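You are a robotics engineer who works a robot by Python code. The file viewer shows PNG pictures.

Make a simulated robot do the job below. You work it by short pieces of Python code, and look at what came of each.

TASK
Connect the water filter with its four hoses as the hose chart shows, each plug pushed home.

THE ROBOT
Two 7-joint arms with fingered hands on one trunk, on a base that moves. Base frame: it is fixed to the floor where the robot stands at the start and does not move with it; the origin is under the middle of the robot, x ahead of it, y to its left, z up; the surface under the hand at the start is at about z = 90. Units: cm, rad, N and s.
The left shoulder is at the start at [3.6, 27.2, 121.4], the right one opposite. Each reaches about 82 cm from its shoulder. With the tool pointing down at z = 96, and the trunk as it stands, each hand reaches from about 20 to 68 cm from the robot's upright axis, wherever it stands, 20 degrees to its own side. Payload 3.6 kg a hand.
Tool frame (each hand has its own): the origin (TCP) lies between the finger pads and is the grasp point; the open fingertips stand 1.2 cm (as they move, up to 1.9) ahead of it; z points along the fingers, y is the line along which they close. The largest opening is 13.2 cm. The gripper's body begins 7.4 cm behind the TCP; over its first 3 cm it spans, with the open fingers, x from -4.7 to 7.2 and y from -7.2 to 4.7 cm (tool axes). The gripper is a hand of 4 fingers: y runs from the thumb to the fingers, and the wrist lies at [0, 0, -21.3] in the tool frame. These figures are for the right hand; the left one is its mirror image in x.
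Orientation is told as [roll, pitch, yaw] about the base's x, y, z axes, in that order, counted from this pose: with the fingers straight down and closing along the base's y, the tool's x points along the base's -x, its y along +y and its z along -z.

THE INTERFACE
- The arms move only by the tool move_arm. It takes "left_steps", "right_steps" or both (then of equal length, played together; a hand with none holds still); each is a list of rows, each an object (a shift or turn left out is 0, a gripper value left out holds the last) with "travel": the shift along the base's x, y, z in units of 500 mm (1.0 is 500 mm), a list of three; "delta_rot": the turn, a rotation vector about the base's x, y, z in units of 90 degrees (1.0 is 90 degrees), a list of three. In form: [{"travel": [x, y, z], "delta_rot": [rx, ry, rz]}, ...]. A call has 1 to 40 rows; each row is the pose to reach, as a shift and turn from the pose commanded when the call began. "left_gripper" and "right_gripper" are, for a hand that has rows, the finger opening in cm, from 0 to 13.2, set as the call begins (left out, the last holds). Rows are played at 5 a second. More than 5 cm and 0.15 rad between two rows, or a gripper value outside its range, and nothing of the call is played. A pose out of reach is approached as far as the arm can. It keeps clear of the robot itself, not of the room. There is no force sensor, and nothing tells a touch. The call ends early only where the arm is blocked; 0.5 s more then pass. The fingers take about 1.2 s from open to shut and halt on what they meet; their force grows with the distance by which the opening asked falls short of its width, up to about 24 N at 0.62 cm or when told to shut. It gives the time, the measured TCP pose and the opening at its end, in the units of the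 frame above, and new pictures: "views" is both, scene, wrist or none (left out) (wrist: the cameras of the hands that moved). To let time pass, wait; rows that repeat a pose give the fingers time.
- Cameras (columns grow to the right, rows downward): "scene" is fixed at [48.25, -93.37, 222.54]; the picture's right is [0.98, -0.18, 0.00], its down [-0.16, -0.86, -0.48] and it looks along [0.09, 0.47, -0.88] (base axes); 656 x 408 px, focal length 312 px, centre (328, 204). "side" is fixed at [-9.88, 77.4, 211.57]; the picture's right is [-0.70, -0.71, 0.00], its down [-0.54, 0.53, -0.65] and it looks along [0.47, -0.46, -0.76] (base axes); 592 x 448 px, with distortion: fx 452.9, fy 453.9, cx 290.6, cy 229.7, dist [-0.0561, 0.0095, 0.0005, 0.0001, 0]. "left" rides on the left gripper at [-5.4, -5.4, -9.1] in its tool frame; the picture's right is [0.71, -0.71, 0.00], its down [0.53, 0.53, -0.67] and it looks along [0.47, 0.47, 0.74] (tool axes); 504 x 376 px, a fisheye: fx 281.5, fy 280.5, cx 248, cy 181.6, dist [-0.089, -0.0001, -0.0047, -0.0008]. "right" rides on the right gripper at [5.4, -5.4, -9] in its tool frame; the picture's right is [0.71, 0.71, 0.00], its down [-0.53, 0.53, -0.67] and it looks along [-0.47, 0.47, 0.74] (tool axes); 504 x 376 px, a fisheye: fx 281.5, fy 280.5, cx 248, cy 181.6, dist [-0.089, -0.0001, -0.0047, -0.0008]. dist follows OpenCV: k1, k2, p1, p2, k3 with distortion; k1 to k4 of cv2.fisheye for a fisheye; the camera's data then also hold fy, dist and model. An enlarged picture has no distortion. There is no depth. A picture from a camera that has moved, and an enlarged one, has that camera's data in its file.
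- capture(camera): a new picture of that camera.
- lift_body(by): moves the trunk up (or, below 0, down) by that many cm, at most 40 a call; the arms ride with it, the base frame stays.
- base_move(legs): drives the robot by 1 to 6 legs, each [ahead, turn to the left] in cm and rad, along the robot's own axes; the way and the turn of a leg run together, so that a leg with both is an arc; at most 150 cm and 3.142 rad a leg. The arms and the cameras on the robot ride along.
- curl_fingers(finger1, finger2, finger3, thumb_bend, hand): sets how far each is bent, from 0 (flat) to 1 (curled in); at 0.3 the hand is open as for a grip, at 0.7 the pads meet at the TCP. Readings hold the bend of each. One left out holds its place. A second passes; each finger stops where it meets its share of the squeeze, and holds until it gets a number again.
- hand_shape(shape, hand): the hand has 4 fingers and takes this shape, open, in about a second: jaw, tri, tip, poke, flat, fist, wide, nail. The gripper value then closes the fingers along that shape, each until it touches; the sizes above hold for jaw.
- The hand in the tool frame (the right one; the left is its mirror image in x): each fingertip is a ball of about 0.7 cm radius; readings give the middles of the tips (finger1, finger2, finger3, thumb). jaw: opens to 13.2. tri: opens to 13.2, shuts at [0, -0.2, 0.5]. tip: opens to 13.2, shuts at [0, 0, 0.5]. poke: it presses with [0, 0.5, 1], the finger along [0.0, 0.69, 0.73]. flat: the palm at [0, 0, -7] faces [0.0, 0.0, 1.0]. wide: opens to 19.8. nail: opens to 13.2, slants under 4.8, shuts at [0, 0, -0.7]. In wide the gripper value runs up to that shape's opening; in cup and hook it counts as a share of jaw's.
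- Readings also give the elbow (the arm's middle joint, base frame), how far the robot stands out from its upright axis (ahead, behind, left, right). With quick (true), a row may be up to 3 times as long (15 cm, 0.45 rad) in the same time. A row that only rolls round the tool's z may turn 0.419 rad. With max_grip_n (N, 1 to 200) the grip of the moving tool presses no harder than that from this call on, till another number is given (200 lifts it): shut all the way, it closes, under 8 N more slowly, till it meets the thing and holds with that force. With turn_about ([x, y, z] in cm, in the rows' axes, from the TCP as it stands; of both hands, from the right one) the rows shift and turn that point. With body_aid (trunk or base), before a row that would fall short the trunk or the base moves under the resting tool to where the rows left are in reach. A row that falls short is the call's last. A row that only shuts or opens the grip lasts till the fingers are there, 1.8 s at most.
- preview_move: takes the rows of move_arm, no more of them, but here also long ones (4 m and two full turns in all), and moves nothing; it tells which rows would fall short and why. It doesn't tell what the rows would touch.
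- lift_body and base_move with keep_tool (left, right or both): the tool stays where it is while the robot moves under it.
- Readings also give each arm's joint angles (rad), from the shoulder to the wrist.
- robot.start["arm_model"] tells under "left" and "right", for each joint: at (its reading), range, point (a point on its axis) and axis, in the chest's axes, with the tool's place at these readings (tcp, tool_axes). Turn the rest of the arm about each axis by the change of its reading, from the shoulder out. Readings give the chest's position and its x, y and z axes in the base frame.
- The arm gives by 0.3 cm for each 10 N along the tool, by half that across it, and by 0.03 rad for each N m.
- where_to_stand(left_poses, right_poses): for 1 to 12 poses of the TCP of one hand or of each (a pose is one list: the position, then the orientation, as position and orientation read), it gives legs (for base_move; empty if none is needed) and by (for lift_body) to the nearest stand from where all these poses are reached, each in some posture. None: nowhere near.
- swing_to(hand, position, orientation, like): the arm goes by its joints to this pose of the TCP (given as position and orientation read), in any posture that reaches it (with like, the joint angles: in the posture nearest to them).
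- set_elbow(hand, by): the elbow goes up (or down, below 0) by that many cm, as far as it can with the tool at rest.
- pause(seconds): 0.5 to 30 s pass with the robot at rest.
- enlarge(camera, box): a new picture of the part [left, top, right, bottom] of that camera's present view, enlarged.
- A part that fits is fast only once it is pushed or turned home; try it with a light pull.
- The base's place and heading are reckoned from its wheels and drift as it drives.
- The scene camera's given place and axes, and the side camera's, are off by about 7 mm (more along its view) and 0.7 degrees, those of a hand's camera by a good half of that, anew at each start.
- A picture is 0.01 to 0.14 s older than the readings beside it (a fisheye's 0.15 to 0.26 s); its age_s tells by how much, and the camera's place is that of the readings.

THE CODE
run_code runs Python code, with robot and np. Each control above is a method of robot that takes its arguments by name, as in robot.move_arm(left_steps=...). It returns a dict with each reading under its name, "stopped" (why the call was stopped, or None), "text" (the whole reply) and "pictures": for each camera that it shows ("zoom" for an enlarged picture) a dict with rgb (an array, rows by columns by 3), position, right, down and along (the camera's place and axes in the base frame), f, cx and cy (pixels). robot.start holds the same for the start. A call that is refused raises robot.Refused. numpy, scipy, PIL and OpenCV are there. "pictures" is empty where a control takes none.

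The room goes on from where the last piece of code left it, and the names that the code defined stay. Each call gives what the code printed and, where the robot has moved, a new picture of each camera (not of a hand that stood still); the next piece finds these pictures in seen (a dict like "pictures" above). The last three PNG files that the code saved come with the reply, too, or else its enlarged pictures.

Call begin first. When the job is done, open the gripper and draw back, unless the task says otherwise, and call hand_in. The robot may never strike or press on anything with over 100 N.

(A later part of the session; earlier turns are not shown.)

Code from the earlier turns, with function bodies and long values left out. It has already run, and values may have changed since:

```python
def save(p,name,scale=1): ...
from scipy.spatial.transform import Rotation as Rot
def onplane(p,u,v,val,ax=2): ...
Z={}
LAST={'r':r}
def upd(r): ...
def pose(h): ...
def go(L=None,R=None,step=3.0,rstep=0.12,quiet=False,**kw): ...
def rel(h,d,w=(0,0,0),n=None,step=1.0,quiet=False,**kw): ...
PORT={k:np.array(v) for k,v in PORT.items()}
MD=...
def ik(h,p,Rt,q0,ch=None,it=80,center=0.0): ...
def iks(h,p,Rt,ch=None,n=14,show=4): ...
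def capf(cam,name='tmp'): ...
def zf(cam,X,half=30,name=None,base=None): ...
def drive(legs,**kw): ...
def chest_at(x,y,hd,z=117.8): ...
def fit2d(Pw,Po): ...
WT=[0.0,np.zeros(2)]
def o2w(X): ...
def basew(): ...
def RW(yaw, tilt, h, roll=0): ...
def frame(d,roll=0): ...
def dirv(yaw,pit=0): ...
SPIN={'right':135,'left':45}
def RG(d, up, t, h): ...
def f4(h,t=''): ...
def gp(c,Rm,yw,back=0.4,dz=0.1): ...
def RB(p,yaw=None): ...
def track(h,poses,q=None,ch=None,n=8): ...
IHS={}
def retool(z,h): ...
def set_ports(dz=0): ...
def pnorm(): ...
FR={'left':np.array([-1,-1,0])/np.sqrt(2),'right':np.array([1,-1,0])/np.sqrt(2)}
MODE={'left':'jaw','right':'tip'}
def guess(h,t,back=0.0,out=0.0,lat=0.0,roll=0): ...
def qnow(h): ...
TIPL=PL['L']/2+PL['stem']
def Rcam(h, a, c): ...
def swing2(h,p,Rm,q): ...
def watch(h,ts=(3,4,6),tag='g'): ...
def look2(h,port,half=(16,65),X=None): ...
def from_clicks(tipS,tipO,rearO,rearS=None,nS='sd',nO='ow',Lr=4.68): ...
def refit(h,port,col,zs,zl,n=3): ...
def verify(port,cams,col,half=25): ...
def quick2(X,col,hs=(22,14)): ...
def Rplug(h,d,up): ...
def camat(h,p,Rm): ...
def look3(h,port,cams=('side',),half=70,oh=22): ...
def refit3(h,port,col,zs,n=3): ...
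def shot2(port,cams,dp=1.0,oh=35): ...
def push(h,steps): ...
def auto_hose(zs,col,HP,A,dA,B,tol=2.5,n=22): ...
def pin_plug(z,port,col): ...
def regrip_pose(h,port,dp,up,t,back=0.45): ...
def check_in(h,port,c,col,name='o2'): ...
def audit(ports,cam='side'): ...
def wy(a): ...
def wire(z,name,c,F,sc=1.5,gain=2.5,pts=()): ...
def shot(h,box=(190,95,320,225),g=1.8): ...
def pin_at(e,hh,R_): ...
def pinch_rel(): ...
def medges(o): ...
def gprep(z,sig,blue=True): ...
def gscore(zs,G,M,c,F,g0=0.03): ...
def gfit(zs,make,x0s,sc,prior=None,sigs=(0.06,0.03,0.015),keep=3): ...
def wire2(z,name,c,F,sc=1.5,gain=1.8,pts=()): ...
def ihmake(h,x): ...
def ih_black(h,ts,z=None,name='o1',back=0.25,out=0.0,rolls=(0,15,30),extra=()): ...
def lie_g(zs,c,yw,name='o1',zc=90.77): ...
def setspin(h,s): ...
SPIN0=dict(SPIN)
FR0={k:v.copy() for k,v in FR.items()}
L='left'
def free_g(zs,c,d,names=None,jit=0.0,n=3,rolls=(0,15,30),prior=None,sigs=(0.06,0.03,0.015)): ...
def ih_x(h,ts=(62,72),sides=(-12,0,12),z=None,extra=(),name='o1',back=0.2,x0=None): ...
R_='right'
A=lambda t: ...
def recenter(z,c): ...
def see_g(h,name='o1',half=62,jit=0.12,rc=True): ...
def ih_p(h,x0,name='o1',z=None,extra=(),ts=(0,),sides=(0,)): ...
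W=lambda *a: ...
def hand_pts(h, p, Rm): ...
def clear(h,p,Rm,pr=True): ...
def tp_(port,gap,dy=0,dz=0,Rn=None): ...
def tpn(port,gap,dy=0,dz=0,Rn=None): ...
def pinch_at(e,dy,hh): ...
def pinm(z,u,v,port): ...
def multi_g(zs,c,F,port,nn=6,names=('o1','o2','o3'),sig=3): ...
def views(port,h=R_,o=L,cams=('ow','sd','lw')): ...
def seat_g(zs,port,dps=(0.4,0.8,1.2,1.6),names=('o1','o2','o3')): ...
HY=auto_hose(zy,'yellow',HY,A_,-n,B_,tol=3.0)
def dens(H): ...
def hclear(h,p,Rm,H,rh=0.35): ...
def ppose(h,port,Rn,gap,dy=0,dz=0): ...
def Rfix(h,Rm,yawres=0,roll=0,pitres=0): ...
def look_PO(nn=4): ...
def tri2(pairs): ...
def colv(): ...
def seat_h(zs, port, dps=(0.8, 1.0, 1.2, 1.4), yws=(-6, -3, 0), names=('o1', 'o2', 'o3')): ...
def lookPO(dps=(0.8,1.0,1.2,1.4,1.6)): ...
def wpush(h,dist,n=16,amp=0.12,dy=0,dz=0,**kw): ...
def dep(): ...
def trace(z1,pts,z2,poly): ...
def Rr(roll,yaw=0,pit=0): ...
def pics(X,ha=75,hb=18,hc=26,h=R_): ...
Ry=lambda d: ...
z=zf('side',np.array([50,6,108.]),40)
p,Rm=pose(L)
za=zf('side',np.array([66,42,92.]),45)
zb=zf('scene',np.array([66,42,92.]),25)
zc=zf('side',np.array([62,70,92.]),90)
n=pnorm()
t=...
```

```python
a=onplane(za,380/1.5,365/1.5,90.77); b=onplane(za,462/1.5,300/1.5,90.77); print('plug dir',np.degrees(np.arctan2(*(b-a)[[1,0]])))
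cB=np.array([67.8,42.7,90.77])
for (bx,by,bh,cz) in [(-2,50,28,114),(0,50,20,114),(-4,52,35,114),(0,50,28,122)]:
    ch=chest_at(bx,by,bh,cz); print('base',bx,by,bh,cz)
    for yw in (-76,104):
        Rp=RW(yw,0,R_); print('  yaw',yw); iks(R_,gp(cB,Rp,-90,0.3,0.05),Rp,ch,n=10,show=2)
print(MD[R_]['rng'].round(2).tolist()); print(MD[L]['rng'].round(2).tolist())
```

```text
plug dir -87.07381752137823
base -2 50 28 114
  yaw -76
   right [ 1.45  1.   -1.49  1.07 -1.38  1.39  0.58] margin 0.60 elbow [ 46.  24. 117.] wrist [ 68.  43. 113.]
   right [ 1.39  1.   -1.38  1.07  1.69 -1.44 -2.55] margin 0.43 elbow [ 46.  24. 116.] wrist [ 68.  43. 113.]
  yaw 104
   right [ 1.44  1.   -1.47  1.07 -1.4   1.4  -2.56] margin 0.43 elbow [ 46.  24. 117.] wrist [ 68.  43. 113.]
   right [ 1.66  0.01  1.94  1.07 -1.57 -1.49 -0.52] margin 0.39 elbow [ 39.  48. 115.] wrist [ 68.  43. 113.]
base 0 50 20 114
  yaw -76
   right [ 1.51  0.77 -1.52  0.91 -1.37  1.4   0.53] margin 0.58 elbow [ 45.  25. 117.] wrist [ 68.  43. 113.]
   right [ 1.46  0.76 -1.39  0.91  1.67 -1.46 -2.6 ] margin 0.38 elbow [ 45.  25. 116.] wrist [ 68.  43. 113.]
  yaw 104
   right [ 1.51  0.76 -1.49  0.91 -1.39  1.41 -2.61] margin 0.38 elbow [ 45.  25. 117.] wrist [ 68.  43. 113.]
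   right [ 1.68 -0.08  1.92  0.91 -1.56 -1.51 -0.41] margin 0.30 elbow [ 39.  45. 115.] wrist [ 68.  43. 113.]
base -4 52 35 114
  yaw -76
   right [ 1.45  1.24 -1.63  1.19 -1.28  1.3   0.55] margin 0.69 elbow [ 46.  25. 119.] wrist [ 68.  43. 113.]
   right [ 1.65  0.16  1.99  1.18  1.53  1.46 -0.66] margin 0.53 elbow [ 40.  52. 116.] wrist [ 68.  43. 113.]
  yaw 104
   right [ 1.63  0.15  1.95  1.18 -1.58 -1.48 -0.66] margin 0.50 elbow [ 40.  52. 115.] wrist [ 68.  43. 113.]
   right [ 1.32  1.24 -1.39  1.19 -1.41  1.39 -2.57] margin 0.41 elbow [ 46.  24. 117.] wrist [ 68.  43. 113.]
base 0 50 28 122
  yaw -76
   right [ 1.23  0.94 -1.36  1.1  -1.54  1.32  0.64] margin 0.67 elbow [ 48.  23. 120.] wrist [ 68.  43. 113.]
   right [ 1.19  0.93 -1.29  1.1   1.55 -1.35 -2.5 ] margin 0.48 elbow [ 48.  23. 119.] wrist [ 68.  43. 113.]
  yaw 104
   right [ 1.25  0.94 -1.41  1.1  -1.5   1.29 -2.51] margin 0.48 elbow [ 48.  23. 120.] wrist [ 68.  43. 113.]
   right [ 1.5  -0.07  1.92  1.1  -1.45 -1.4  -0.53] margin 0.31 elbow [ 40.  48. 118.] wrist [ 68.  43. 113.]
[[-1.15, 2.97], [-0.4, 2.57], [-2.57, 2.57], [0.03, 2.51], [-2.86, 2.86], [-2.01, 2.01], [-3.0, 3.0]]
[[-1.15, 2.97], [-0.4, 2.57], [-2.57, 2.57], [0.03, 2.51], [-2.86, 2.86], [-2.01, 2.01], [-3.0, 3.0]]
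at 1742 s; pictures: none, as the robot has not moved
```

```python
def boxd(X,lo,hi): X=np.atleast_2d(X); return np.linalg.norm(np.maximum(0,np.maximum(np.array(lo)-X,X-np.array(hi))),axis=1).min()
def armclear(P,tow=lambda x:x):
    S=np.array([tow(P[1]+(P[3]-P[1])*t) for t in np.linspace(0,1,12)]+[tow(P[3]+(P[5]-P[3])*t) for t in np.linspace(0,1,16)])
    return dict(heads=round(boxd(S,(57.7,-22,107.9),(66,30.3,115))-5.5,1),panel=round(boxd(S,(65.3,-22,90),(68.5,32.3,140))-5.5,1),loops=round(boxd(S,(40,2,100),(58,28.2,112))-6,1),box=round(boxd(S,(28,3.7,90),(45,30,100.6))-6,1))
Rp=RW(-76,0,R_); pg=gp(cB,Rp,-87,0.3,0.05)
for (bx,by,bh,cz) in [(0,56,30,122),(0,56,30,130),(0,60,30,126),(2,58,25,126),(0,60,40,126)]:
    ch=chest_at(bx,by,bh,cz); print('base',bx,by,bh,cz)
    for q0 in ([1.23,0.94,-1.36,1.1,-1.54,1.32,0.64],[1.6,1.0,-2.0,1.1,-0.9,1.0,0.5]):
      for cen in (0.3,0):
        q,err,mar,P=ik(R_,pg,Rp,q0,ch,center=cen); print('   ',q.round(2),'err %.1f mar %.2f'%(err,mar),P[3].round(),armclear(P))
s=capf('scene'); 
for uv in [(75,50),(3,58),(90,12)]: print(onplane(s,*uv,93,1).round(1))
```

```text
base 0 56 30 122
    [ 1.23  1.16 -1.5   1.26 -1.44  1.21  0.6 ] err 0.0 mar 0.78 [ 48.  25. 123.] {'heads': np.float64(-1.3), 'panel': np.float64(0.8), 'loops': np.float64(1.6), 'box': np.float64(14.9)}
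    [ 1.14  1.15 -1.35  1.26 -1.52  1.27  0.61] err 0.0 mar 0.72 [ 47.  24. 121.] {'heads': np.float64(-2.0), 'panel': np.float64(0.7), 'loops': np.float64(0.6), 'box': np.float64(13.8)}
    [ 1.27  1.16 -1.58  1.26 -1.39  1.17  0.59] err 0.0 mar 0.82 [ 48.  25. 123.] {'heads': np.float64(-0.9), 'panel': np.float64(0.8), 'loops': np.float64(2.1), 'box': np.float64(15.4)}
    [ 1.57  1.1  -2.13  1.25 -1.04  0.94  0.5 ] err 0.0 mar 0.42 [ 48.  29. 128.] {'heads': np.float64(2.3), 'panel': np.float64(1.6), 'loops': np.float64(5.4), 'box': np.float64(18.5)}
base 0 56 30 130
    [ 1.07  1.03 -1.46  1.1  -1.5   1.11  0.55] err 0.0 mar 0.88 [ 48.  27. 125.] {'heads': np.float64(0.5), 'panel': np.float64(1.3), 'loops': np.float64(3.6), 'box': np.float64(16.6)}
    [ 1.03  1.02 -1.38  1.1  -1.55  1.14  0.55] err 0.0 mar 0.85 [ 47.  26. 125.] {'heads': np.float64(0.1), 'panel': np.float64(1.2), 'loops': np.float64(3.1), 'box': np.float64(16.0)}
    [ 1.12  1.03 -1.55  1.1  -1.43  1.07  0.54] err 0.0 mar 0.92 [ 48.  27. 126.] {'heads': np.float64(1.0), 'panel': np.float64(1.3), 'loops': np.float64(4.1), 'box': np.float64(17.1)}
    [ 1.38  0.97 -2.11  1.09 -1.01  0.84  0.44] err 0.0 mar 0.44 [ 49.  31. 131.] {'heads': np.float64(3.7), 'panel': np.float64(2.1), 'loops': np.float64(6.8), 'box': np.float64(19.8)}
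base 0 60 30 126
    [ 1.1   1.18 -1.45  1.23 -1.47  1.14  0.52] err 0.0 mar 0.85 [ 47.  27. 124.] {'heads': np.float64(0.2), 'panel': np.float64(1.5), 'loops': np.float64(3.2), 'box': np.float64(15.8)}
    [ 1.04  1.18 -1.35  1.22 -1.52  1.18  0.53] err 0.0 mar 0.81 [ 47.  27. 123.] {'heads': np.float64(-0.2), 'panel': np.float64(1.4), 'loops': np.float64(2.6), 'box': np.float64(15.1)}
    [ 1.15  1.19 -1.55  1.23 -1.41  1.1   0.52] err 0.0 mar 0.89 [ 47.  27. 125.] {'heads': np.float64(0.7), 'panel': np.float64(1.5), 'loops': np.float64(3.7), 'box': np.float64(16.4)}
    [ 1.46  1.13 -2.13  1.22 -1.04  0.87  0.41] err 0.0 mar 0.42 [ 48.  31. 130.] {'heads': np.float64(3.6), 'panel': np.float64(2.3), 'loops': np.float64(6.7), 'box': np.float64(19.4)}
base 2 58 25 126
    [ 1.18  1.04 -1.5   1.2  -1.48  1.16  0.57] err 0.0 mar 0.83 [ 48.  26. 124.] {'heads': np.float64(-0.4), 'panel': np.float64(1.0), 'loops': np.float64(2.6), 'box': np.float64(15.7)}
    [ 1.12  1.03 -1.37  1.2  -1.56  1.22  0.58] err 0.0 mar 0.77 [ 47.  25. 123.] {'heads': np.float64(-1.1), 'panel': np.float64(1.0), 'loops': np.float64(1.8), 'box': np.float64(14.8)}
    [ 1.23  1.04 -1.58  1.2  -1.44  1.12  0.57] err 0.0 mar 0.86 [ 48.  26. 125.] {'heads': np.float64(-0.0), 'panel': np.float64(1.1), 'loops': np.float64(3.1), 'box': np.float64(16.2)}
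    [ 1.5   0.97 -2.12  1.19 -1.05  0.89  0.47] err 0.0 mar 0.43 [ 49.  30. 130.] {'heads': np.float64(3.0), 'panel': np.float64(1.9), 'loops': np.float64(6.2), 'box': np.float64(19.2)}
base 0 60 40 126
    [ 0.87  1.48 -1.34  1.45 -1.46  1.06  0.59] err 0.0 mar 0.93 [ 49.  26. 126.] {'heads': np.float64(0.8), 'panel': np.float64(0.9), 'loops': np.float64(3.9), 'box': np.float64(17.4)}
    [ 0.89  1.48 -1.36  1.45 -1.45  1.05  0.59] err 0.0 mar 0.94 [ 49.  26. 127.] {'heads': np.float64(0.9), 'panel': np.float64(0.9), 'loops': np.float64(4.0), 'box': np.float64(17.5)}
    [ 0.98  1.48 -1.49  1.45 -1.41  1.01  0.58] err 0.0 mar 0.98 [ 49.  27. 128.] {'heads': np.float64(1.4), 'panel': np.float64(1.0), 'loops': np.float64(4.6), 'box': np.float64(18.1)}
    [ 1.47  1.41 -2.23  1.44 -1.09  0.76  0.48] err 0.0 mar 0.32 [ 50.  31. 132.] {'heads': np.float64(4.2), 'panel': np.float64(1.9), 'loops': np.float64(7.5), 'box': np.float64(20.8)}
[-64.9  93.  106.1]
[-103.4   93.   105.7]
[-44.4  93.  125.5]
at 1742 s; pictures: none, as the robot has not moved
```

```python
for uv in [(88,232),(55,408)]: print('cabinet foot',onplane(s,*uv,0).round(1))
for (bx,by,bh,cz) in [(-3,46,-25,122),(-3,44,-30,122),(-3,44,-30,126),(-6,44,-35,126)]:
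    ch=chest_at(bx,by,bh,cz); print('base',bx,by,bh,cz)
    for yw in (-76,104):
        Rp=RW(yw,0,L); print('  yaw',yw); iks(L,gp(cB,Rp,-87,0.3,0.05),Rp,ch,n=12,show=3)
print(qnow(L),qnow(R_))
```

```text
cabinet foot [-115.4   33.3    0. ]
cabinet foot [-114.1  -82.3    0. ]
base -3 46 -25 122
  yaw -76
   left none
  yaw 104
   left none
base -3 44 -30 122
  yaw -76
   left [ 1.3   0.66 -1.33  0.64 -1.55  1.36 -2.15] margin 0.59 elbow [ 45.  60. 118.] wrist [ 68.  43. 113.]
   left [ 1.41  0.05  1.73  0.64 -1.36 -1.44  0.32] margin 0.43 elbow [ 40.  48. 117.] wrist [ 68.  43. 113.]
   left [ 1.32  0.05  1.42  0.64  2.06  1.54 -2.79] margin 0.19 elbow [ 40.  49. 115.] wrist [ 68.  43. 113.]
  yaw 104
   left [ 1.29  0.65 -1.3   0.64 -1.57  1.37  0.99] margin 0.59 elbow [ 45.  60. 118.] wrist [ 68.  43. 113.]
   left [1.44 0.06 1.82 0.64 1.7  1.41 0.31] margin 0.44 elbow [ 40.  48. 117.] wrist [ 68.  43. 113.]
   left [ 1.17  0.13  0.84  0.64 -0.53 -1.67 -2.66] margin 0.31 elbow [ 40.  51. 112.] wrist [ 68.  43. 113.]
base -3 44 -30 126
  yaw -76
   left [ 1.31  0.11  1.63  0.47 -1.26 -1.39  0.41] margin 0.42 elbow [ 40.  50. 119.] wrist [ 68.  43. 113.]
   left [ 1.23  0.55 -1.25  0.47 -1.63  1.33 -2.24] margin 0.41 elbow [ 44.  58. 120.] wrist [ 68.  43. 113.]
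   left [ 1.33  0.11  1.72  0.47  1.8   1.37 -2.74] margin 0.25 elbow [ 41.  50. 119.] wrist [ 68.  43. 113.]
  yaw 104
   left [ 1.31  0.56 -1.59  0.47 -1.3   1.24  0.9 ] margin 0.42 elbow [ 44.  57. 121.] wrist [ 68.  43. 113.]
   left [1.34 0.11 1.75 0.47 1.77 1.36 0.4 ] margin 0.41 elbow [ 41.  50. 119.] wrist [ 68.  43. 113.]
   left [ 1.17  0.16  0.89  0.47 -0.56 -1.53 -2.62] margin 0.36 elbow [ 41.  52. 116.] wrist [ 68.  43. 113.]
base -6 44 -35 126
  yaw -76
   left [ 1.26  0.29  1.55  0.33 -1.16 -1.39  0.46] margin 0.27 elbow [ 41.  52. 119.] wrist [ 68.  43. 113.]
   left [ 1.27  0.6  -1.58  0.33 -1.26  1.27 -2.36] margin 0.27 elbow [ 43.  55. 120.] wrist [ 68.  43. 113.]
   left [ 1.28  0.29  1.68  0.33  1.86  1.37 -2.69] margin 0.27 elbow [ 41.  51. 119.] wrist [ 68.  43. 113.]
  yaw 104
   left [ 1.25  0.29  1.48  0.33 -1.1  -1.4  -2.68] margin 0.28 elbow [ 41.  52. 119.] wrist [ 68.  43. 113.]
   left [ 1.26  0.6  -1.57  0.33 -1.27  1.27  0.79] margin 0.28 elbow [ 43.  55. 120.] wrist [ 68.  43. 113.]
   left [ 1.19  0.31  1.06  0.33 -0.68 -1.46 -2.63] margin 0.27 elbow [ 41.  52. 118.] wrist [ 68.  43. 113.]
[ 1.46  0.72 -0.79  1.98  0.61 -1.73 -2.51] [ 2.01  1.2  -1.45  1.13 -0.94  1.66 -1.42]
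at 1742 s; pictures: none, as the robot has not moved
```

```python
pl,Rl=pose(L); pr,Rr_=pose(R_)
tl=(RB([46,20,128]),Rcam(L,[0.45,-0.1,-0.9],[1,0,0])); tr=(RB([44,-22,128]),Rcam(R_,[0.45,0.2,-0.9],[1,0.5,0]))
track(L,[tl]); track(R_,[tr])
go(L=tl,R=tr); print(LAST['r']['stands out'])
```

```text
left [ 30.3  26.9 128. ] [ 1.7   1.19 -1.04  1.99  1.63 -1.56 -2.68] err 0.0 margin 0.28 elbow [ 10.  55. 139.] wrist [ 21.  29. 147.]
right [ 28.2 -15.1 128. ] [ 2.06  1.39 -1.54  2.07 -1.31  1.21 -0.12] err 0.0 margin 0.42 elbow [  3. -43. 144.] wrist [ 19. -19. 147.]
left [ 30.24  27.02 128.1 ] [-23.9, -13.5, 49.6] open 0.92 q [1.51, 1.08, -0.76, 1.98, 1.53, -1.76, -2.68] elb [12.0, 54.0, 134.0]
right [ 28.27 -14.79 127.91] [-19.9, 20.6, 158.2] open 2.03 q [2.09, 1.38, -1.57, 2.07, -1.3, 1.2, -0.12] elb [3.0, -43.0, 145.0]
[50.7, 26.0, 54.2, 56.8]
at 1744 s; pictures: scene, right, left, side
```

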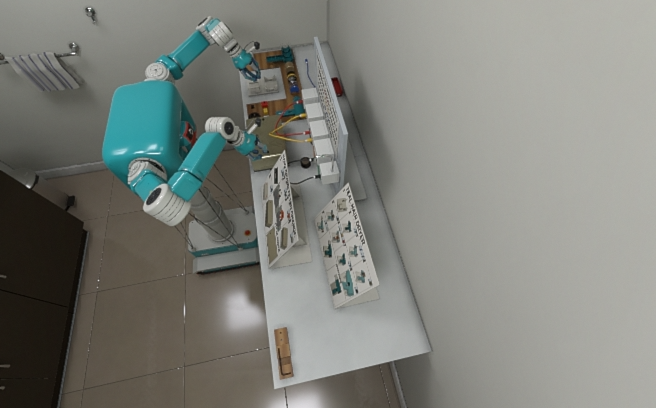

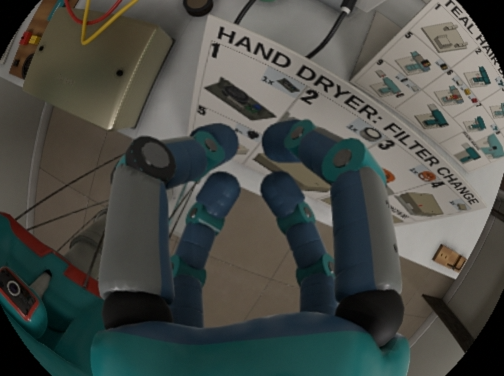

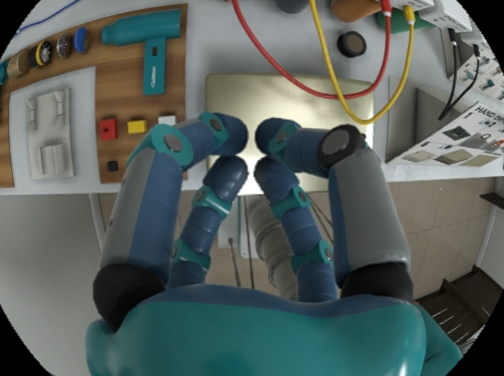

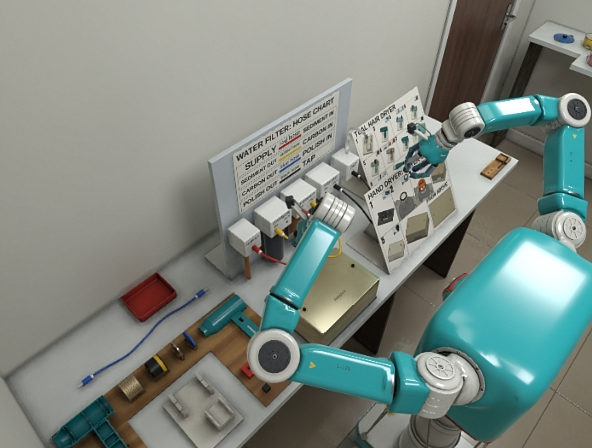

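```python
drive([[-12,0],[0,np.radians(-91)],[-47,0],[0,np.radians(58)]]); print(basew())
```

```text
base [-25.57, 53.09, -0.613] None out [50.8, 26.0, 54.2, 56.8]
[-18.47  52.03 -34.15]
at 1755 s; pictures: scene, right, left, side
```

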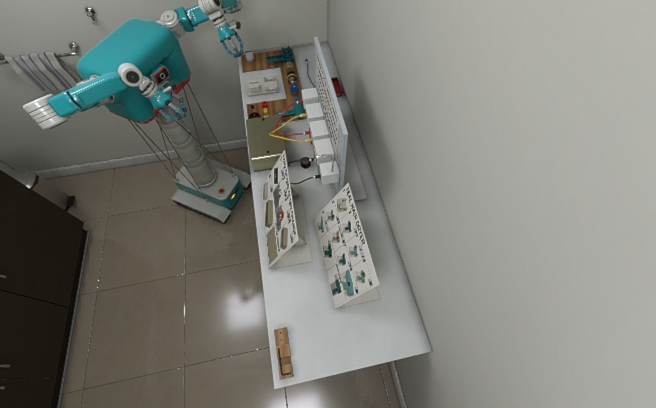

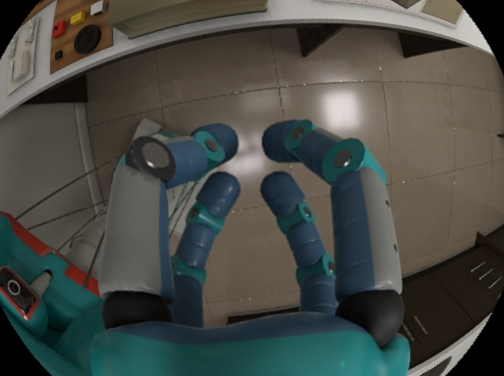

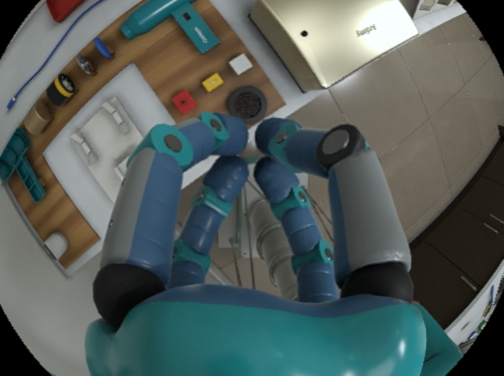

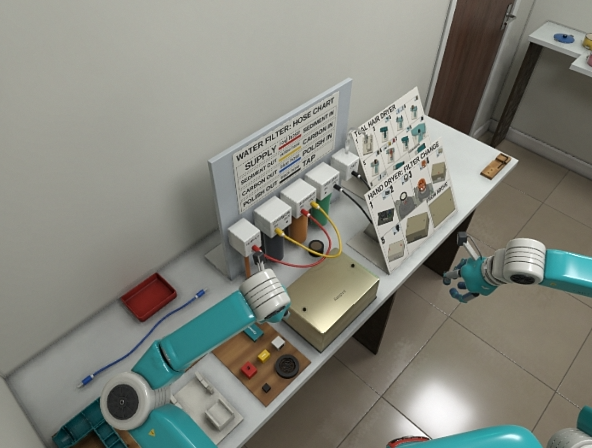

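```python
drive([[0,np.radians(6)],[17,0]]); print(basew())
z1=retool(zf(L,W(67.8,42.7,90.77),22),L); save(z1,'o1.png',1.5)
z2=zf(L,W(66.7,83.3,90.77),22)
if z2: z2=retool(z2,L); save(z2,'o2.png',1.5)
```

```text
base [-9.9, 45.46, -0.503] None out [50.6, 25.0, 54.3, 56.8]
[ -2.67  44.67 -27.84]
at 1758 s; pictures: scene, right, left, side, o1.png, o2.png
```

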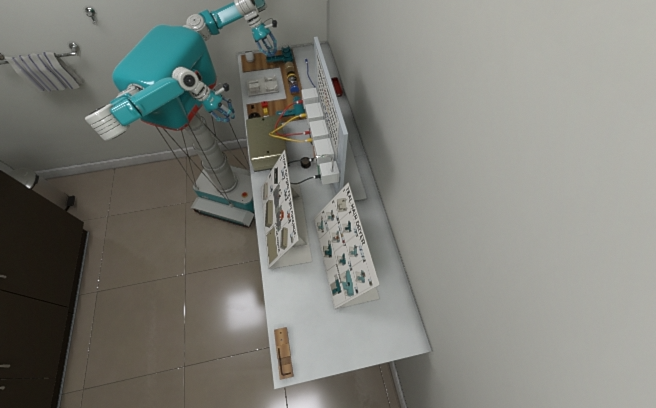

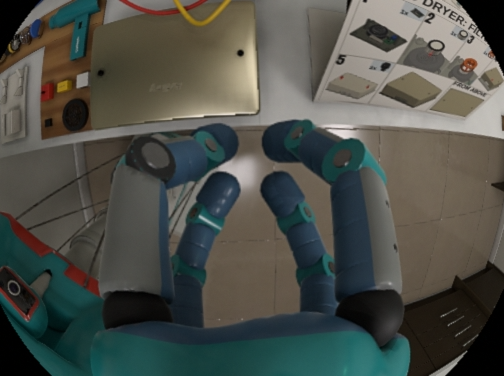

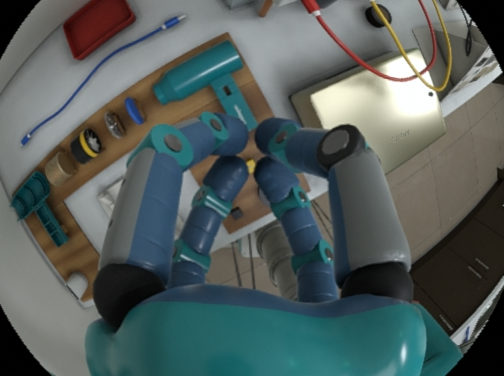

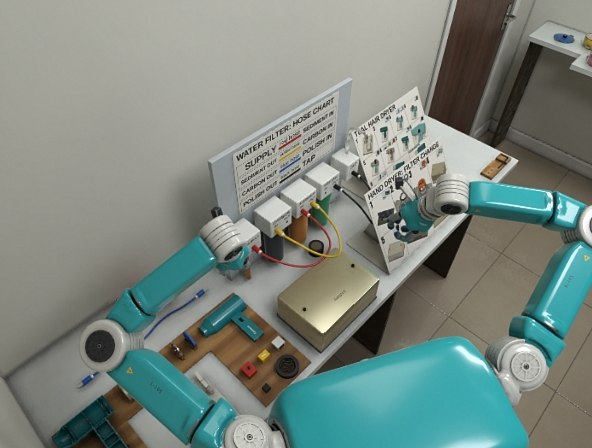

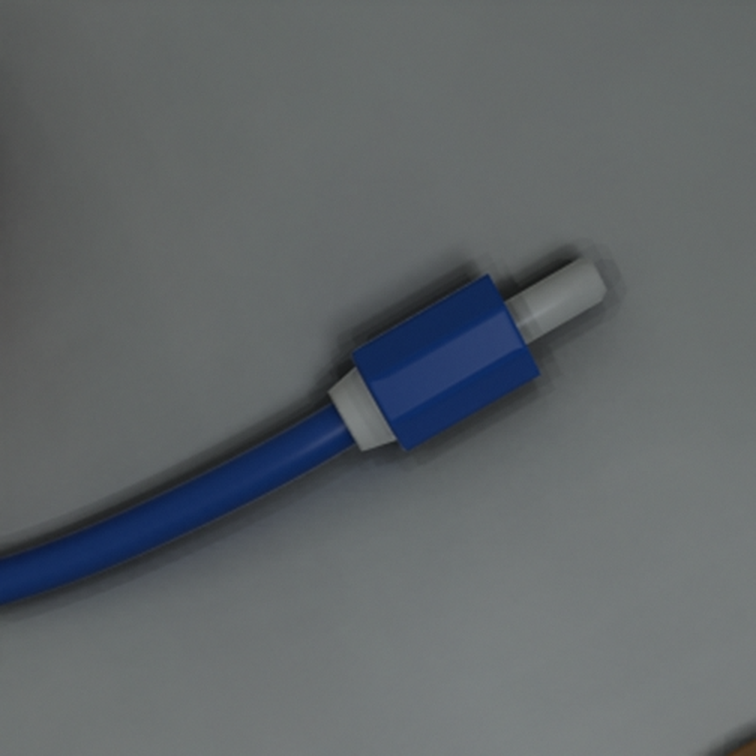

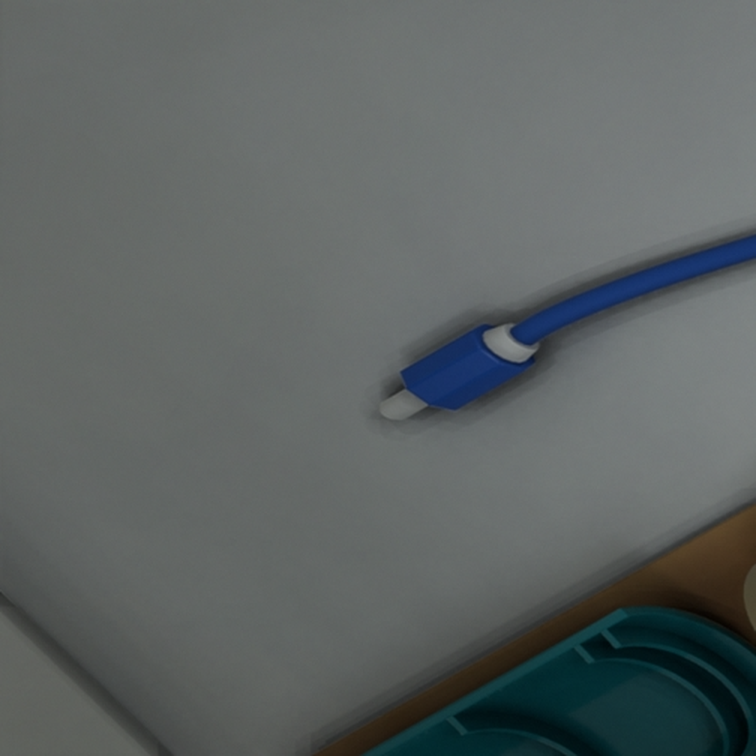

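```python
a1=onplane(z1,447/1.5,362/1.5,90.77); a2=onplane(z2,468/1.5,366/1.5,90.77); print(a1,a2)
th,t=fit2d([(67.8,42.7),(66.7,83.3)],[a1,a2]); WT[0]=th; WT[1]=t; set_ports(); print(basew())
c1,yw1=lie_g([z1],a1,-87+np.degrees(th))
for yw in (104,-76):
    Rp=RW(yw+np.degrees(th),0,L); pg=gp(c1,Rp,yw1,0.3,0.05)
    print(yw); q=track(L,[(pg+[0,5,16],Rp),(pg,Rp)])
print(LAST['r']['chest position'])
```

```text
[61.33 41.36 90.77] [61.15 81.81 90.77]
yaw -1.298389601696514 shift at centre [-6.01 -1.42] res [0.09 0.09]
[ -3.51  45.27 -27.52]
lying [61.34 41.39 90.77] yaw -90.2 roll 19 score 84.2
104
left [ 61.3  46.7 107.3] [ 1.48  0.74 -1.33  0.66  1.66 -1.56 -2.21] err 0.0 margin 0.29 elbow [ 38.  63. 129.] wrist [ 61.  47. 129.]
left [61.3 41.7 91.3] [ 1.31  0.35 -1.44  0.15  1.74 -1.31 -2.4 ] err 2.3 margin 0.10 elbow [ 34.  54. 120.] wrist [ 59.  43. 113.]
-76
left [ 61.3  46.7 107.3] [ 1.96  1.   -2.55  1.72  0.59 -0.08 -2.98] err 22.1 margin 0.00 elbow [ 35.  70. 141.] wrist [ 47.  55. 119.]
left [61.3 41.7 91.3] [ 1.34  0.35 -1.84  0.15 -0.98  1.28 -2.41] err 2.4 margin 0.03 elbow [ 34.  54. 119.] wrist [ 59.  43. 113.]
[-10.12, 45.34, 125.84]
at 1758 s; pictures: o1.png
```

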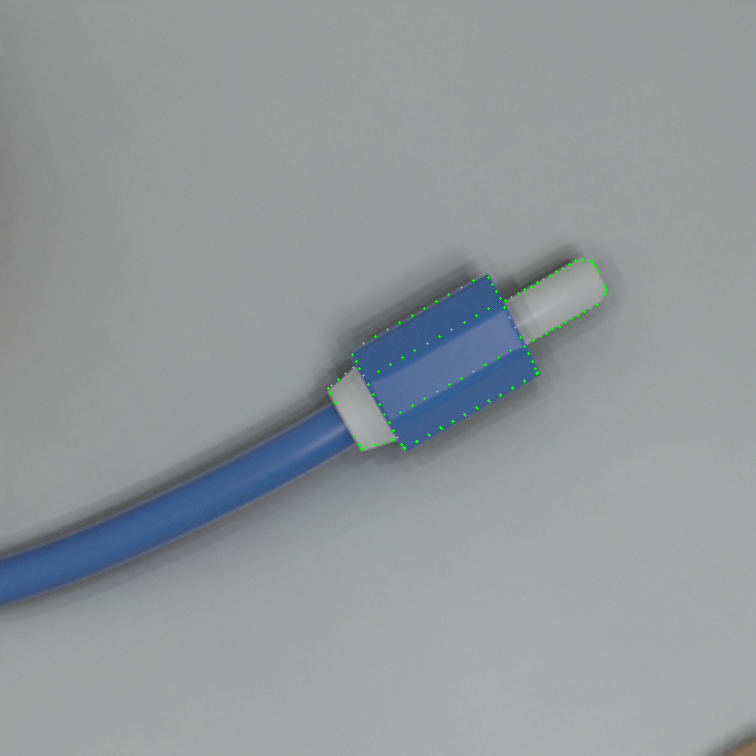

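```python
drive([[5,0]]); print(basew())
upd(robot.lift_body(by=-7)); print(LAST['r']['chest position'])
Rp=RW(104+np.degrees(WT[0]),0,L); pg=gp(c1,Rp,yw1,0.3,0.05)
q=track(L,[(pg+[-1,6,16],Rp),(pg,Rp)])
go(L=(pg+[-1,6,16],Rp))
upd(robot.hand_shape(shape='tip',hand=L)); MODE[L]='tip'; rel(L,(0,0,0),n=4,left_gripper=4.0); f4(L)
z1=retool(zf(L,c1,30),L); c1,yw1=lie_g([z1],c1,yw1)
```

```text
base [-6.04, 42.82, -0.499] None out [50.5, 26.0, 54.3, 56.8]
[  0.41  42.72 -27.29]
[-5.49, 42.77, 118.89]
left [ 60.3  47.7 107.3] [ 1.56  1.07 -1.34  1.21  1.75 -1.62 -1.95] err 0.0 margin 0.22 elbow [ 42.  70. 127.] wrist [ 60.  48. 129.]
left [61.3 41.7 91.3] [ 1.4   0.78 -1.49  0.96  1.71 -1.33 -1.98] err 0.0 margin 0.41 elbow [ 42.  63. 119.] wrist [ 61.  42. 113.]
left [ 60.23  47.59 107.24] [0.1, 0.2, 102.6] open 0.92 q [1.37, 1.0, -0.96, 1.21, 1.52, -1.8, -1.94] elb [42.0, 70.0, 122.0]
left [ 60.25  47.59 107.25] [0.1, 0.2, 102.5] open 3.92 q [1.37, 1.0, -0.96, 1.22, 1.52, -1.8, -1.94] elb [42.0, 70.0, 122.0]
 open 3.92 [0.04, 0.58, 0.06, 0.58] [[-9.73, 0.04, -0.97], [-0.04, 2.57, 0.53], [9.6, 0.0, -0.99], [-0.02, -2.74, 0.49]]
lying [61.28 41.36 90.77] yaw -88.2 roll 25 score 43.7
at 1768 s; pictures: scene, right, left, side, o1.png
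```

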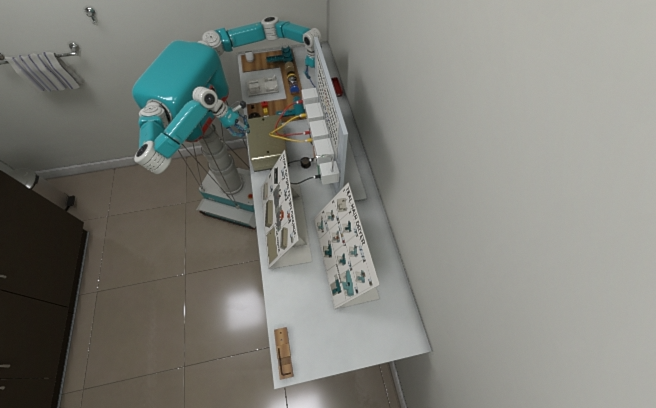

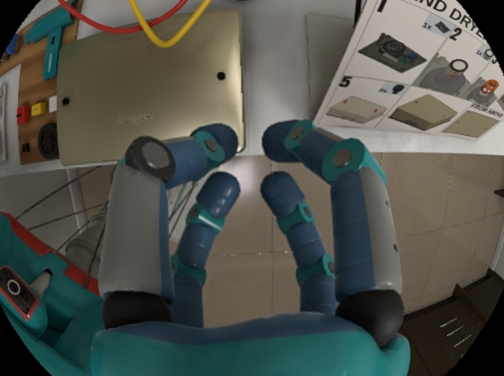

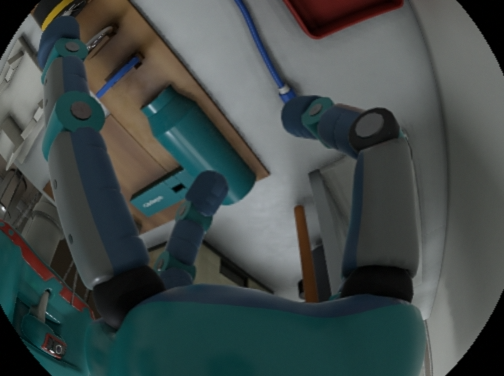

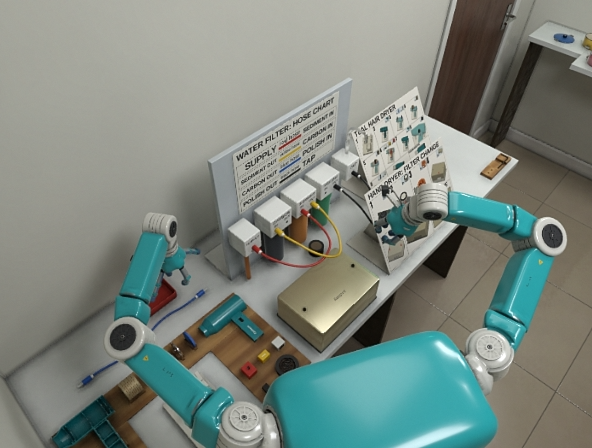

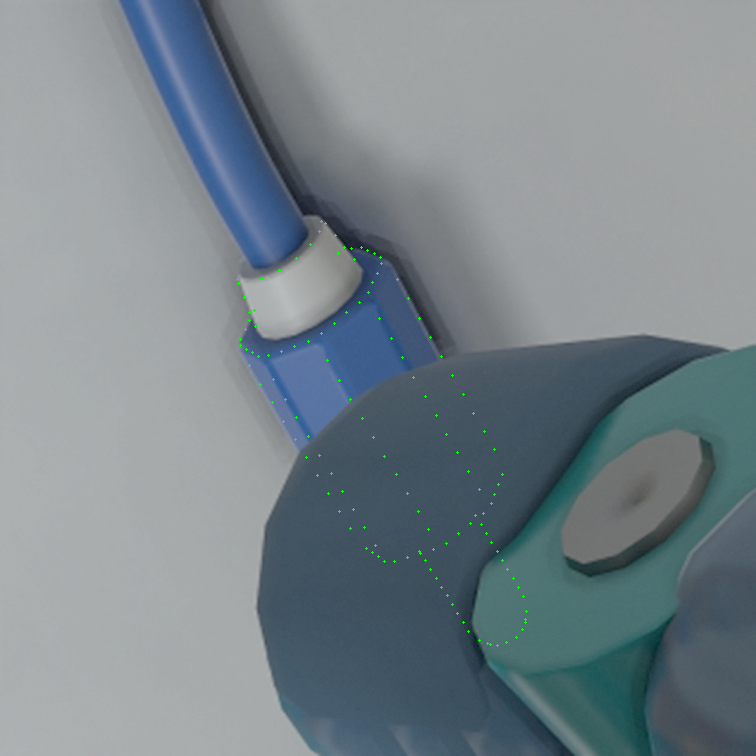

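```python
Rp=RW(yw1+180+11,0,L); pg=gp(c1,Rp,yw1,0.3,0.05)
go(L=(pg+[0,1.0,5],Rp),step=1.5)
z1=retool(zf(L,c1,45),L); c1,yw1=lie_g([z1],c1,yw1)
z=zf('side',np.array([68,38,94.]),32); save(z,'o2.png',1.5)
p,Rm=pose(L); print([o2w(p+Rm@np.array(t)).round(1) for t in LAST['r']['left_fingertips']])
```

```text
left [61.38 42.72 96.28] [0.0, -0.2, 102.8] open 3.94 q [1.27, 0.8, -1.03, 1.03, 1.4, -1.62, -1.96] elb [42.0, 64.0, 117.0]
lying [61.35 41.39 90.77] yaw -89.9 roll 26 score 85.9
[array([65.5, 53.4, 97.3]), array([65.3, 43.6, 95.8]), array([70.2, 34.8, 97.2]), array([70.5, 44.8, 95.8])]
at 1770 s; pictures: scene, left, side, o1.png, o2.png
```

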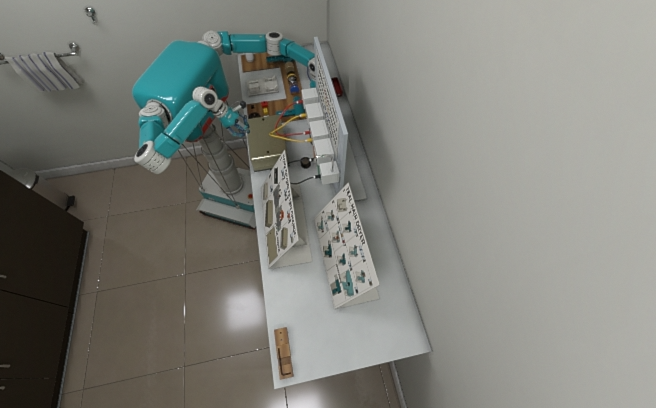

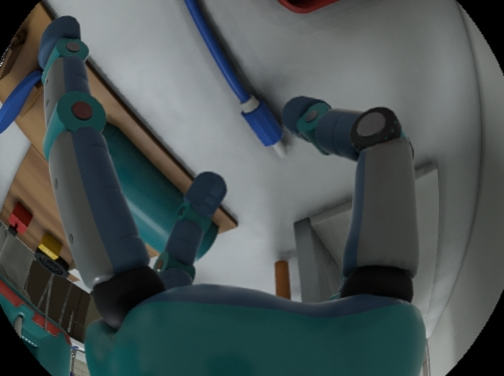

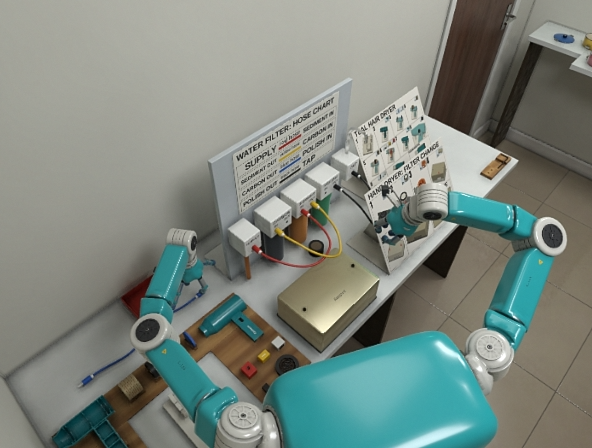

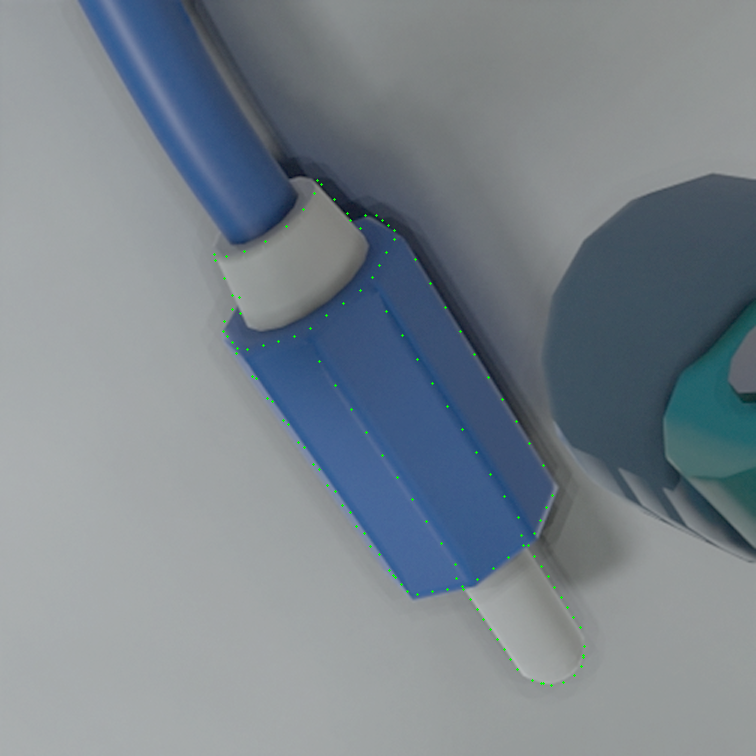

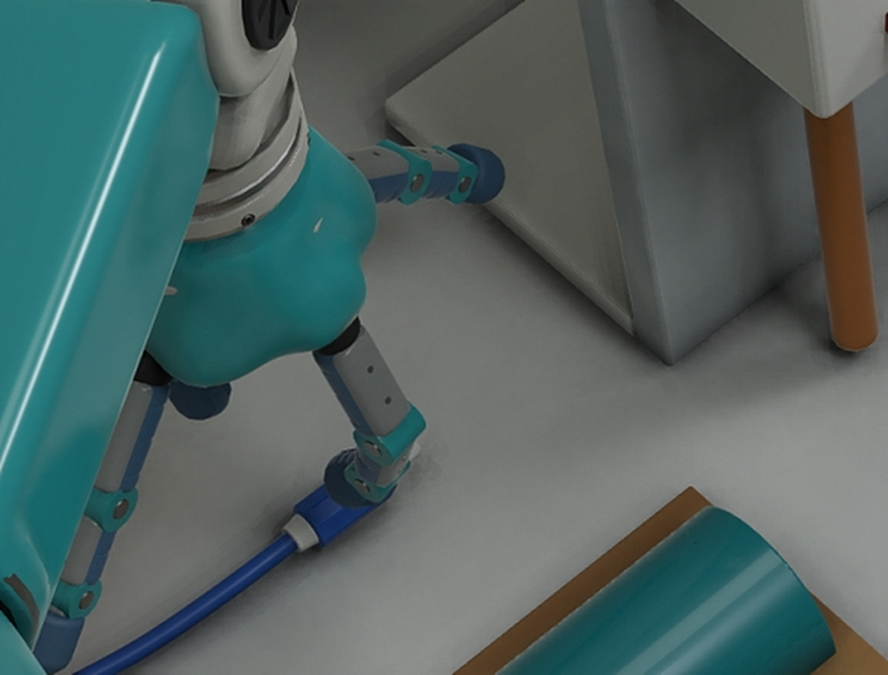

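```python
Rp=RW(yw1+180+7,0,L); pg=gp(c1,Rp,yw1,0.3,0.05)
go(L=(pg+[0,0,1.2],Rp),step=1.0,left_gripper=3.2); go(L=(pg,Rp),step=0.3)
z1=retool(zf(L,c1,60),L); c1b,yw1b=lie_g([z1],c1,yw1)
p,Rm=pose(L); print('plug in tool',(Rm.T@(c1b-p)).round(2)); f4(L)
z=zf('side',np.array([68,38,94.]),32); save(z,'o2.png',1.5)
```

```text
left [61.34 41.68 92.67] [0.1, -0.3, 97.2] open 3.13 q [1.25, 0.75, -1.08, 0.98, 1.4, -1.54, -2.06] elb [42.0, 63.0, 116.0]
left [61.31 41.63 91.23] [0.1, 0.2, 97.5] open 3.17 q [1.23, 0.74, -1.08, 0.97, 1.39, -1.52, -2.07] elb [42.0, 63.0, 115.0]
lying [61.47 41.56 90.77] yaw -89.9 roll 25 score 62.3
plug in tool [ 0.09 -0.15  0.46]
 open 3.17 [0.07, 0.61, 0.05, 0.61] [[-9.37, -0.03, -0.77], [-0.08, 2.2, 0.45], [9.62, 0.04, -1.05], [0.05, -2.21, 0.56]]
at 1772 s; pictures: scene, left, side, o1.png, o2.png
```

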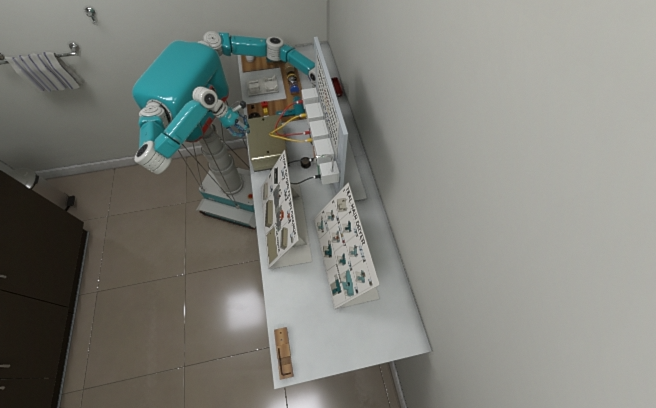

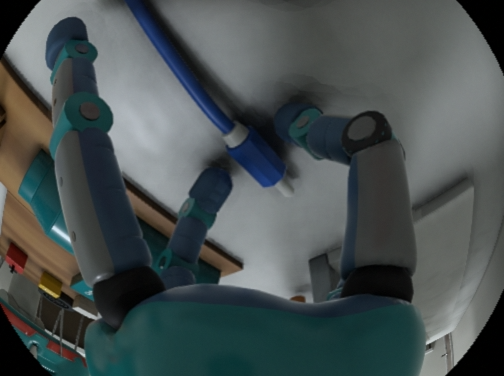

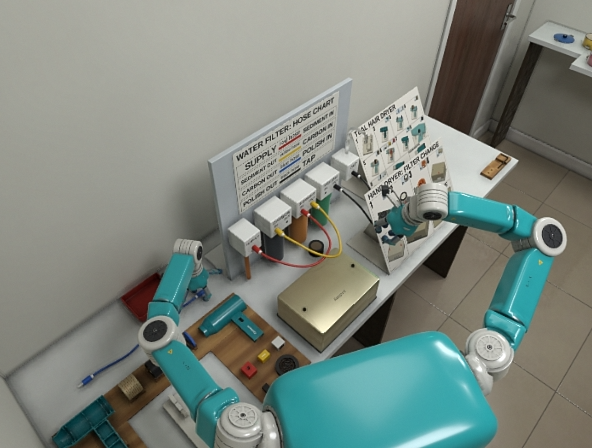

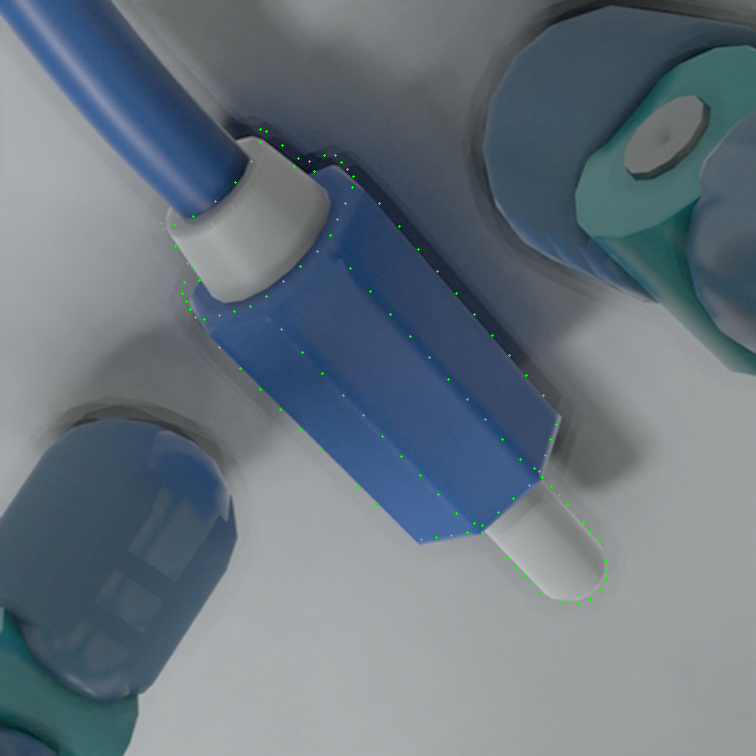

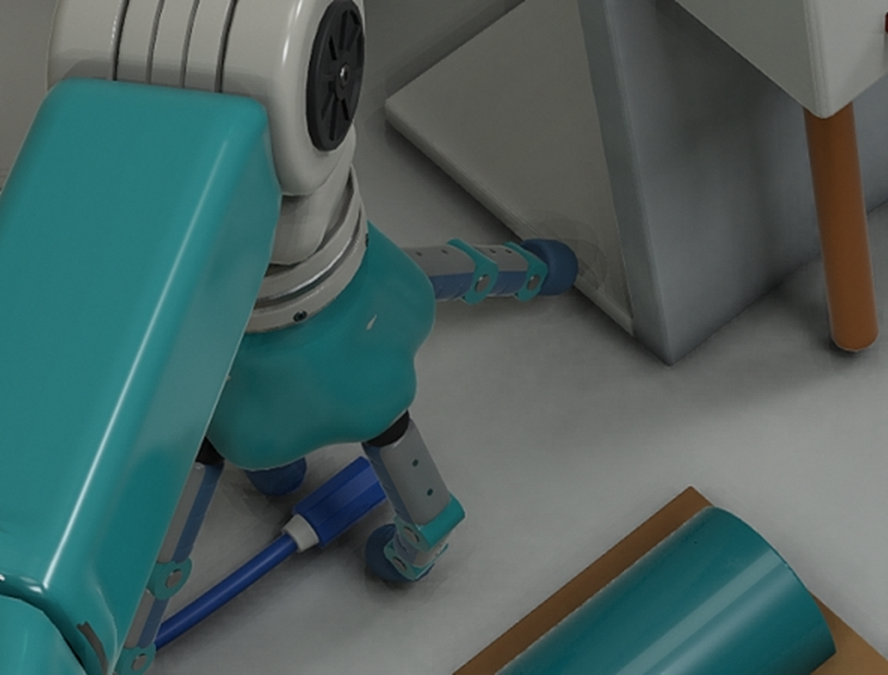

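```python
o=np.array(z1['position']); u=(c1b-o)/np.linalg.norm(c1b-o)
for k in (0.15,0.3):
    c,F=free_g([z1],c1b+k*u,frame(dirv(yw1b),np.radians(25)),rolls=(0,-4,4)); print('in tool',(Rm.T@(c-p)).round(2))
```

```text
fit [61.39 41.37 90.58] [-0.   -1.   -0.02] score 76.6
in tool [ 0.26 -0.05  0.65]
fit [61.39 41.37 90.58] [-0.   -1.   -0.02] score 82.3
in tool [ 0.27 -0.05  0.65]
at 1772 s; pictures: o1.png
```

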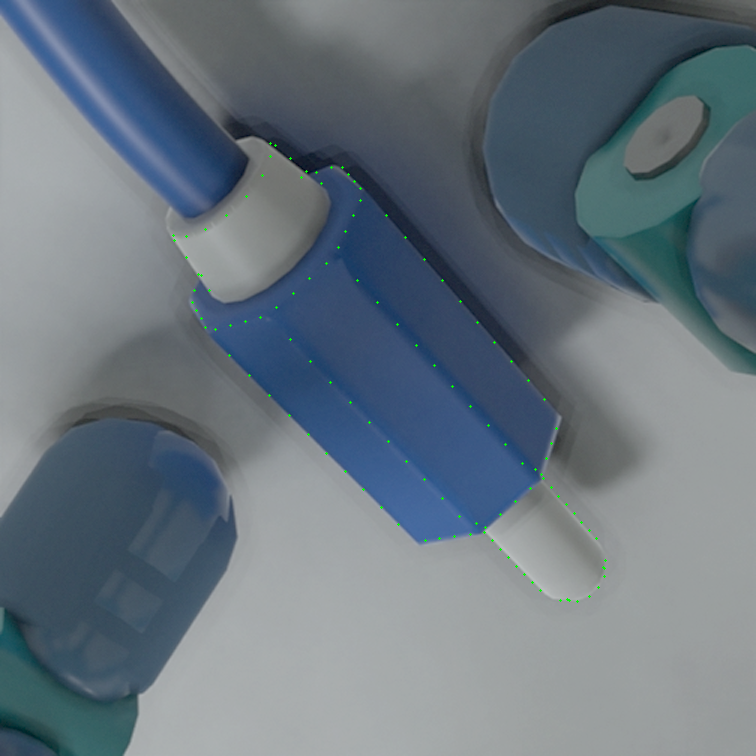

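```python
rel(L,(0.04,0,-0.1),n=2,quiet=True)
rel(L,(0,0,0),n=6,left_gripper=0,max_grip_n=24); f4(L)
rel(L,(0,0.2,1.5),step=0.4); f4(L)
def see_own(h,name='o1',half=60,jit=0.08):
    p,Rm=pose(h); c=p+Rm@IHS[h][0]; z=retool(zf(h,c,half),h); Z['so']=z
    c,F=free_g([z],c,Rm@IHS[h][1],names=[name],jit=jit); IHS[h]=(Rm.T@(c-p),Rm.T@F); print('   in tool',IHS[h][0].round(2),IHS[h][1][:,0].round(2)); return c,F
p,Rm=pose(L); IHS[L]=(np.array([0.27,0,0.55]),Rm.T@frame(dirv(yw1+4),np.radians(25))); see_own(L)
upd(robot.pause(seconds=2)); f4(L); see_own(L,'o2')
```

```text
left [61.34 41.56 91.22] [0.2, 0.3, 97.2] open 1.4 q [1.23, 0.74, -1.08, 0.96, 1.39, -1.51, -2.08] elb [42.0, 63.0, 115.0]
 open 1.4 [0.13, 0.67, 0.12, 0.66] [[-8.91, 0.0, -0.33], [-0.02, 1.26, 0.36], [9.09, 0.01, -0.53], [0.08, -0.99, 0.35]]
left [61.55 41.79 92.74] [0.1, 0.2, 97.3] open 1.4 q [1.25, 0.76, -1.07, 0.98, 1.4, -1.54, -2.07] elb [42.0, 64.0, 115.0]
 open 1.4 [0.26, 0.67, 0.27, 0.66] [[-7.73, 0.0, 0.34], [-0.02, 1.26, 0.36], [7.64, -0.02, 0.41], [0.08, -0.99, 0.35]]
fit [61.46 41.55 92.43] [ 0.04 -1.   -0.01] score 76.8
   in tool [0.23 0.12 0.31] [1.   0.08 0.01]
 open 1.4 [0.28, 0.67, 0.27, 0.66] [[-7.5, -0.06, 0.39], [-0.02, 1.26, 0.36], [7.64, -0.02, 0.41], [0.08, -0.99, 0.35]]
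fit [61.34 41.53 92.23] [ 0.04 -1.   -0.  ] score 75.5
   in tool [0.25 0.14 0.36] [1.   0.08 0.01]
at 1778 s; pictures: scene, left, side, o1.png, o2.png
```

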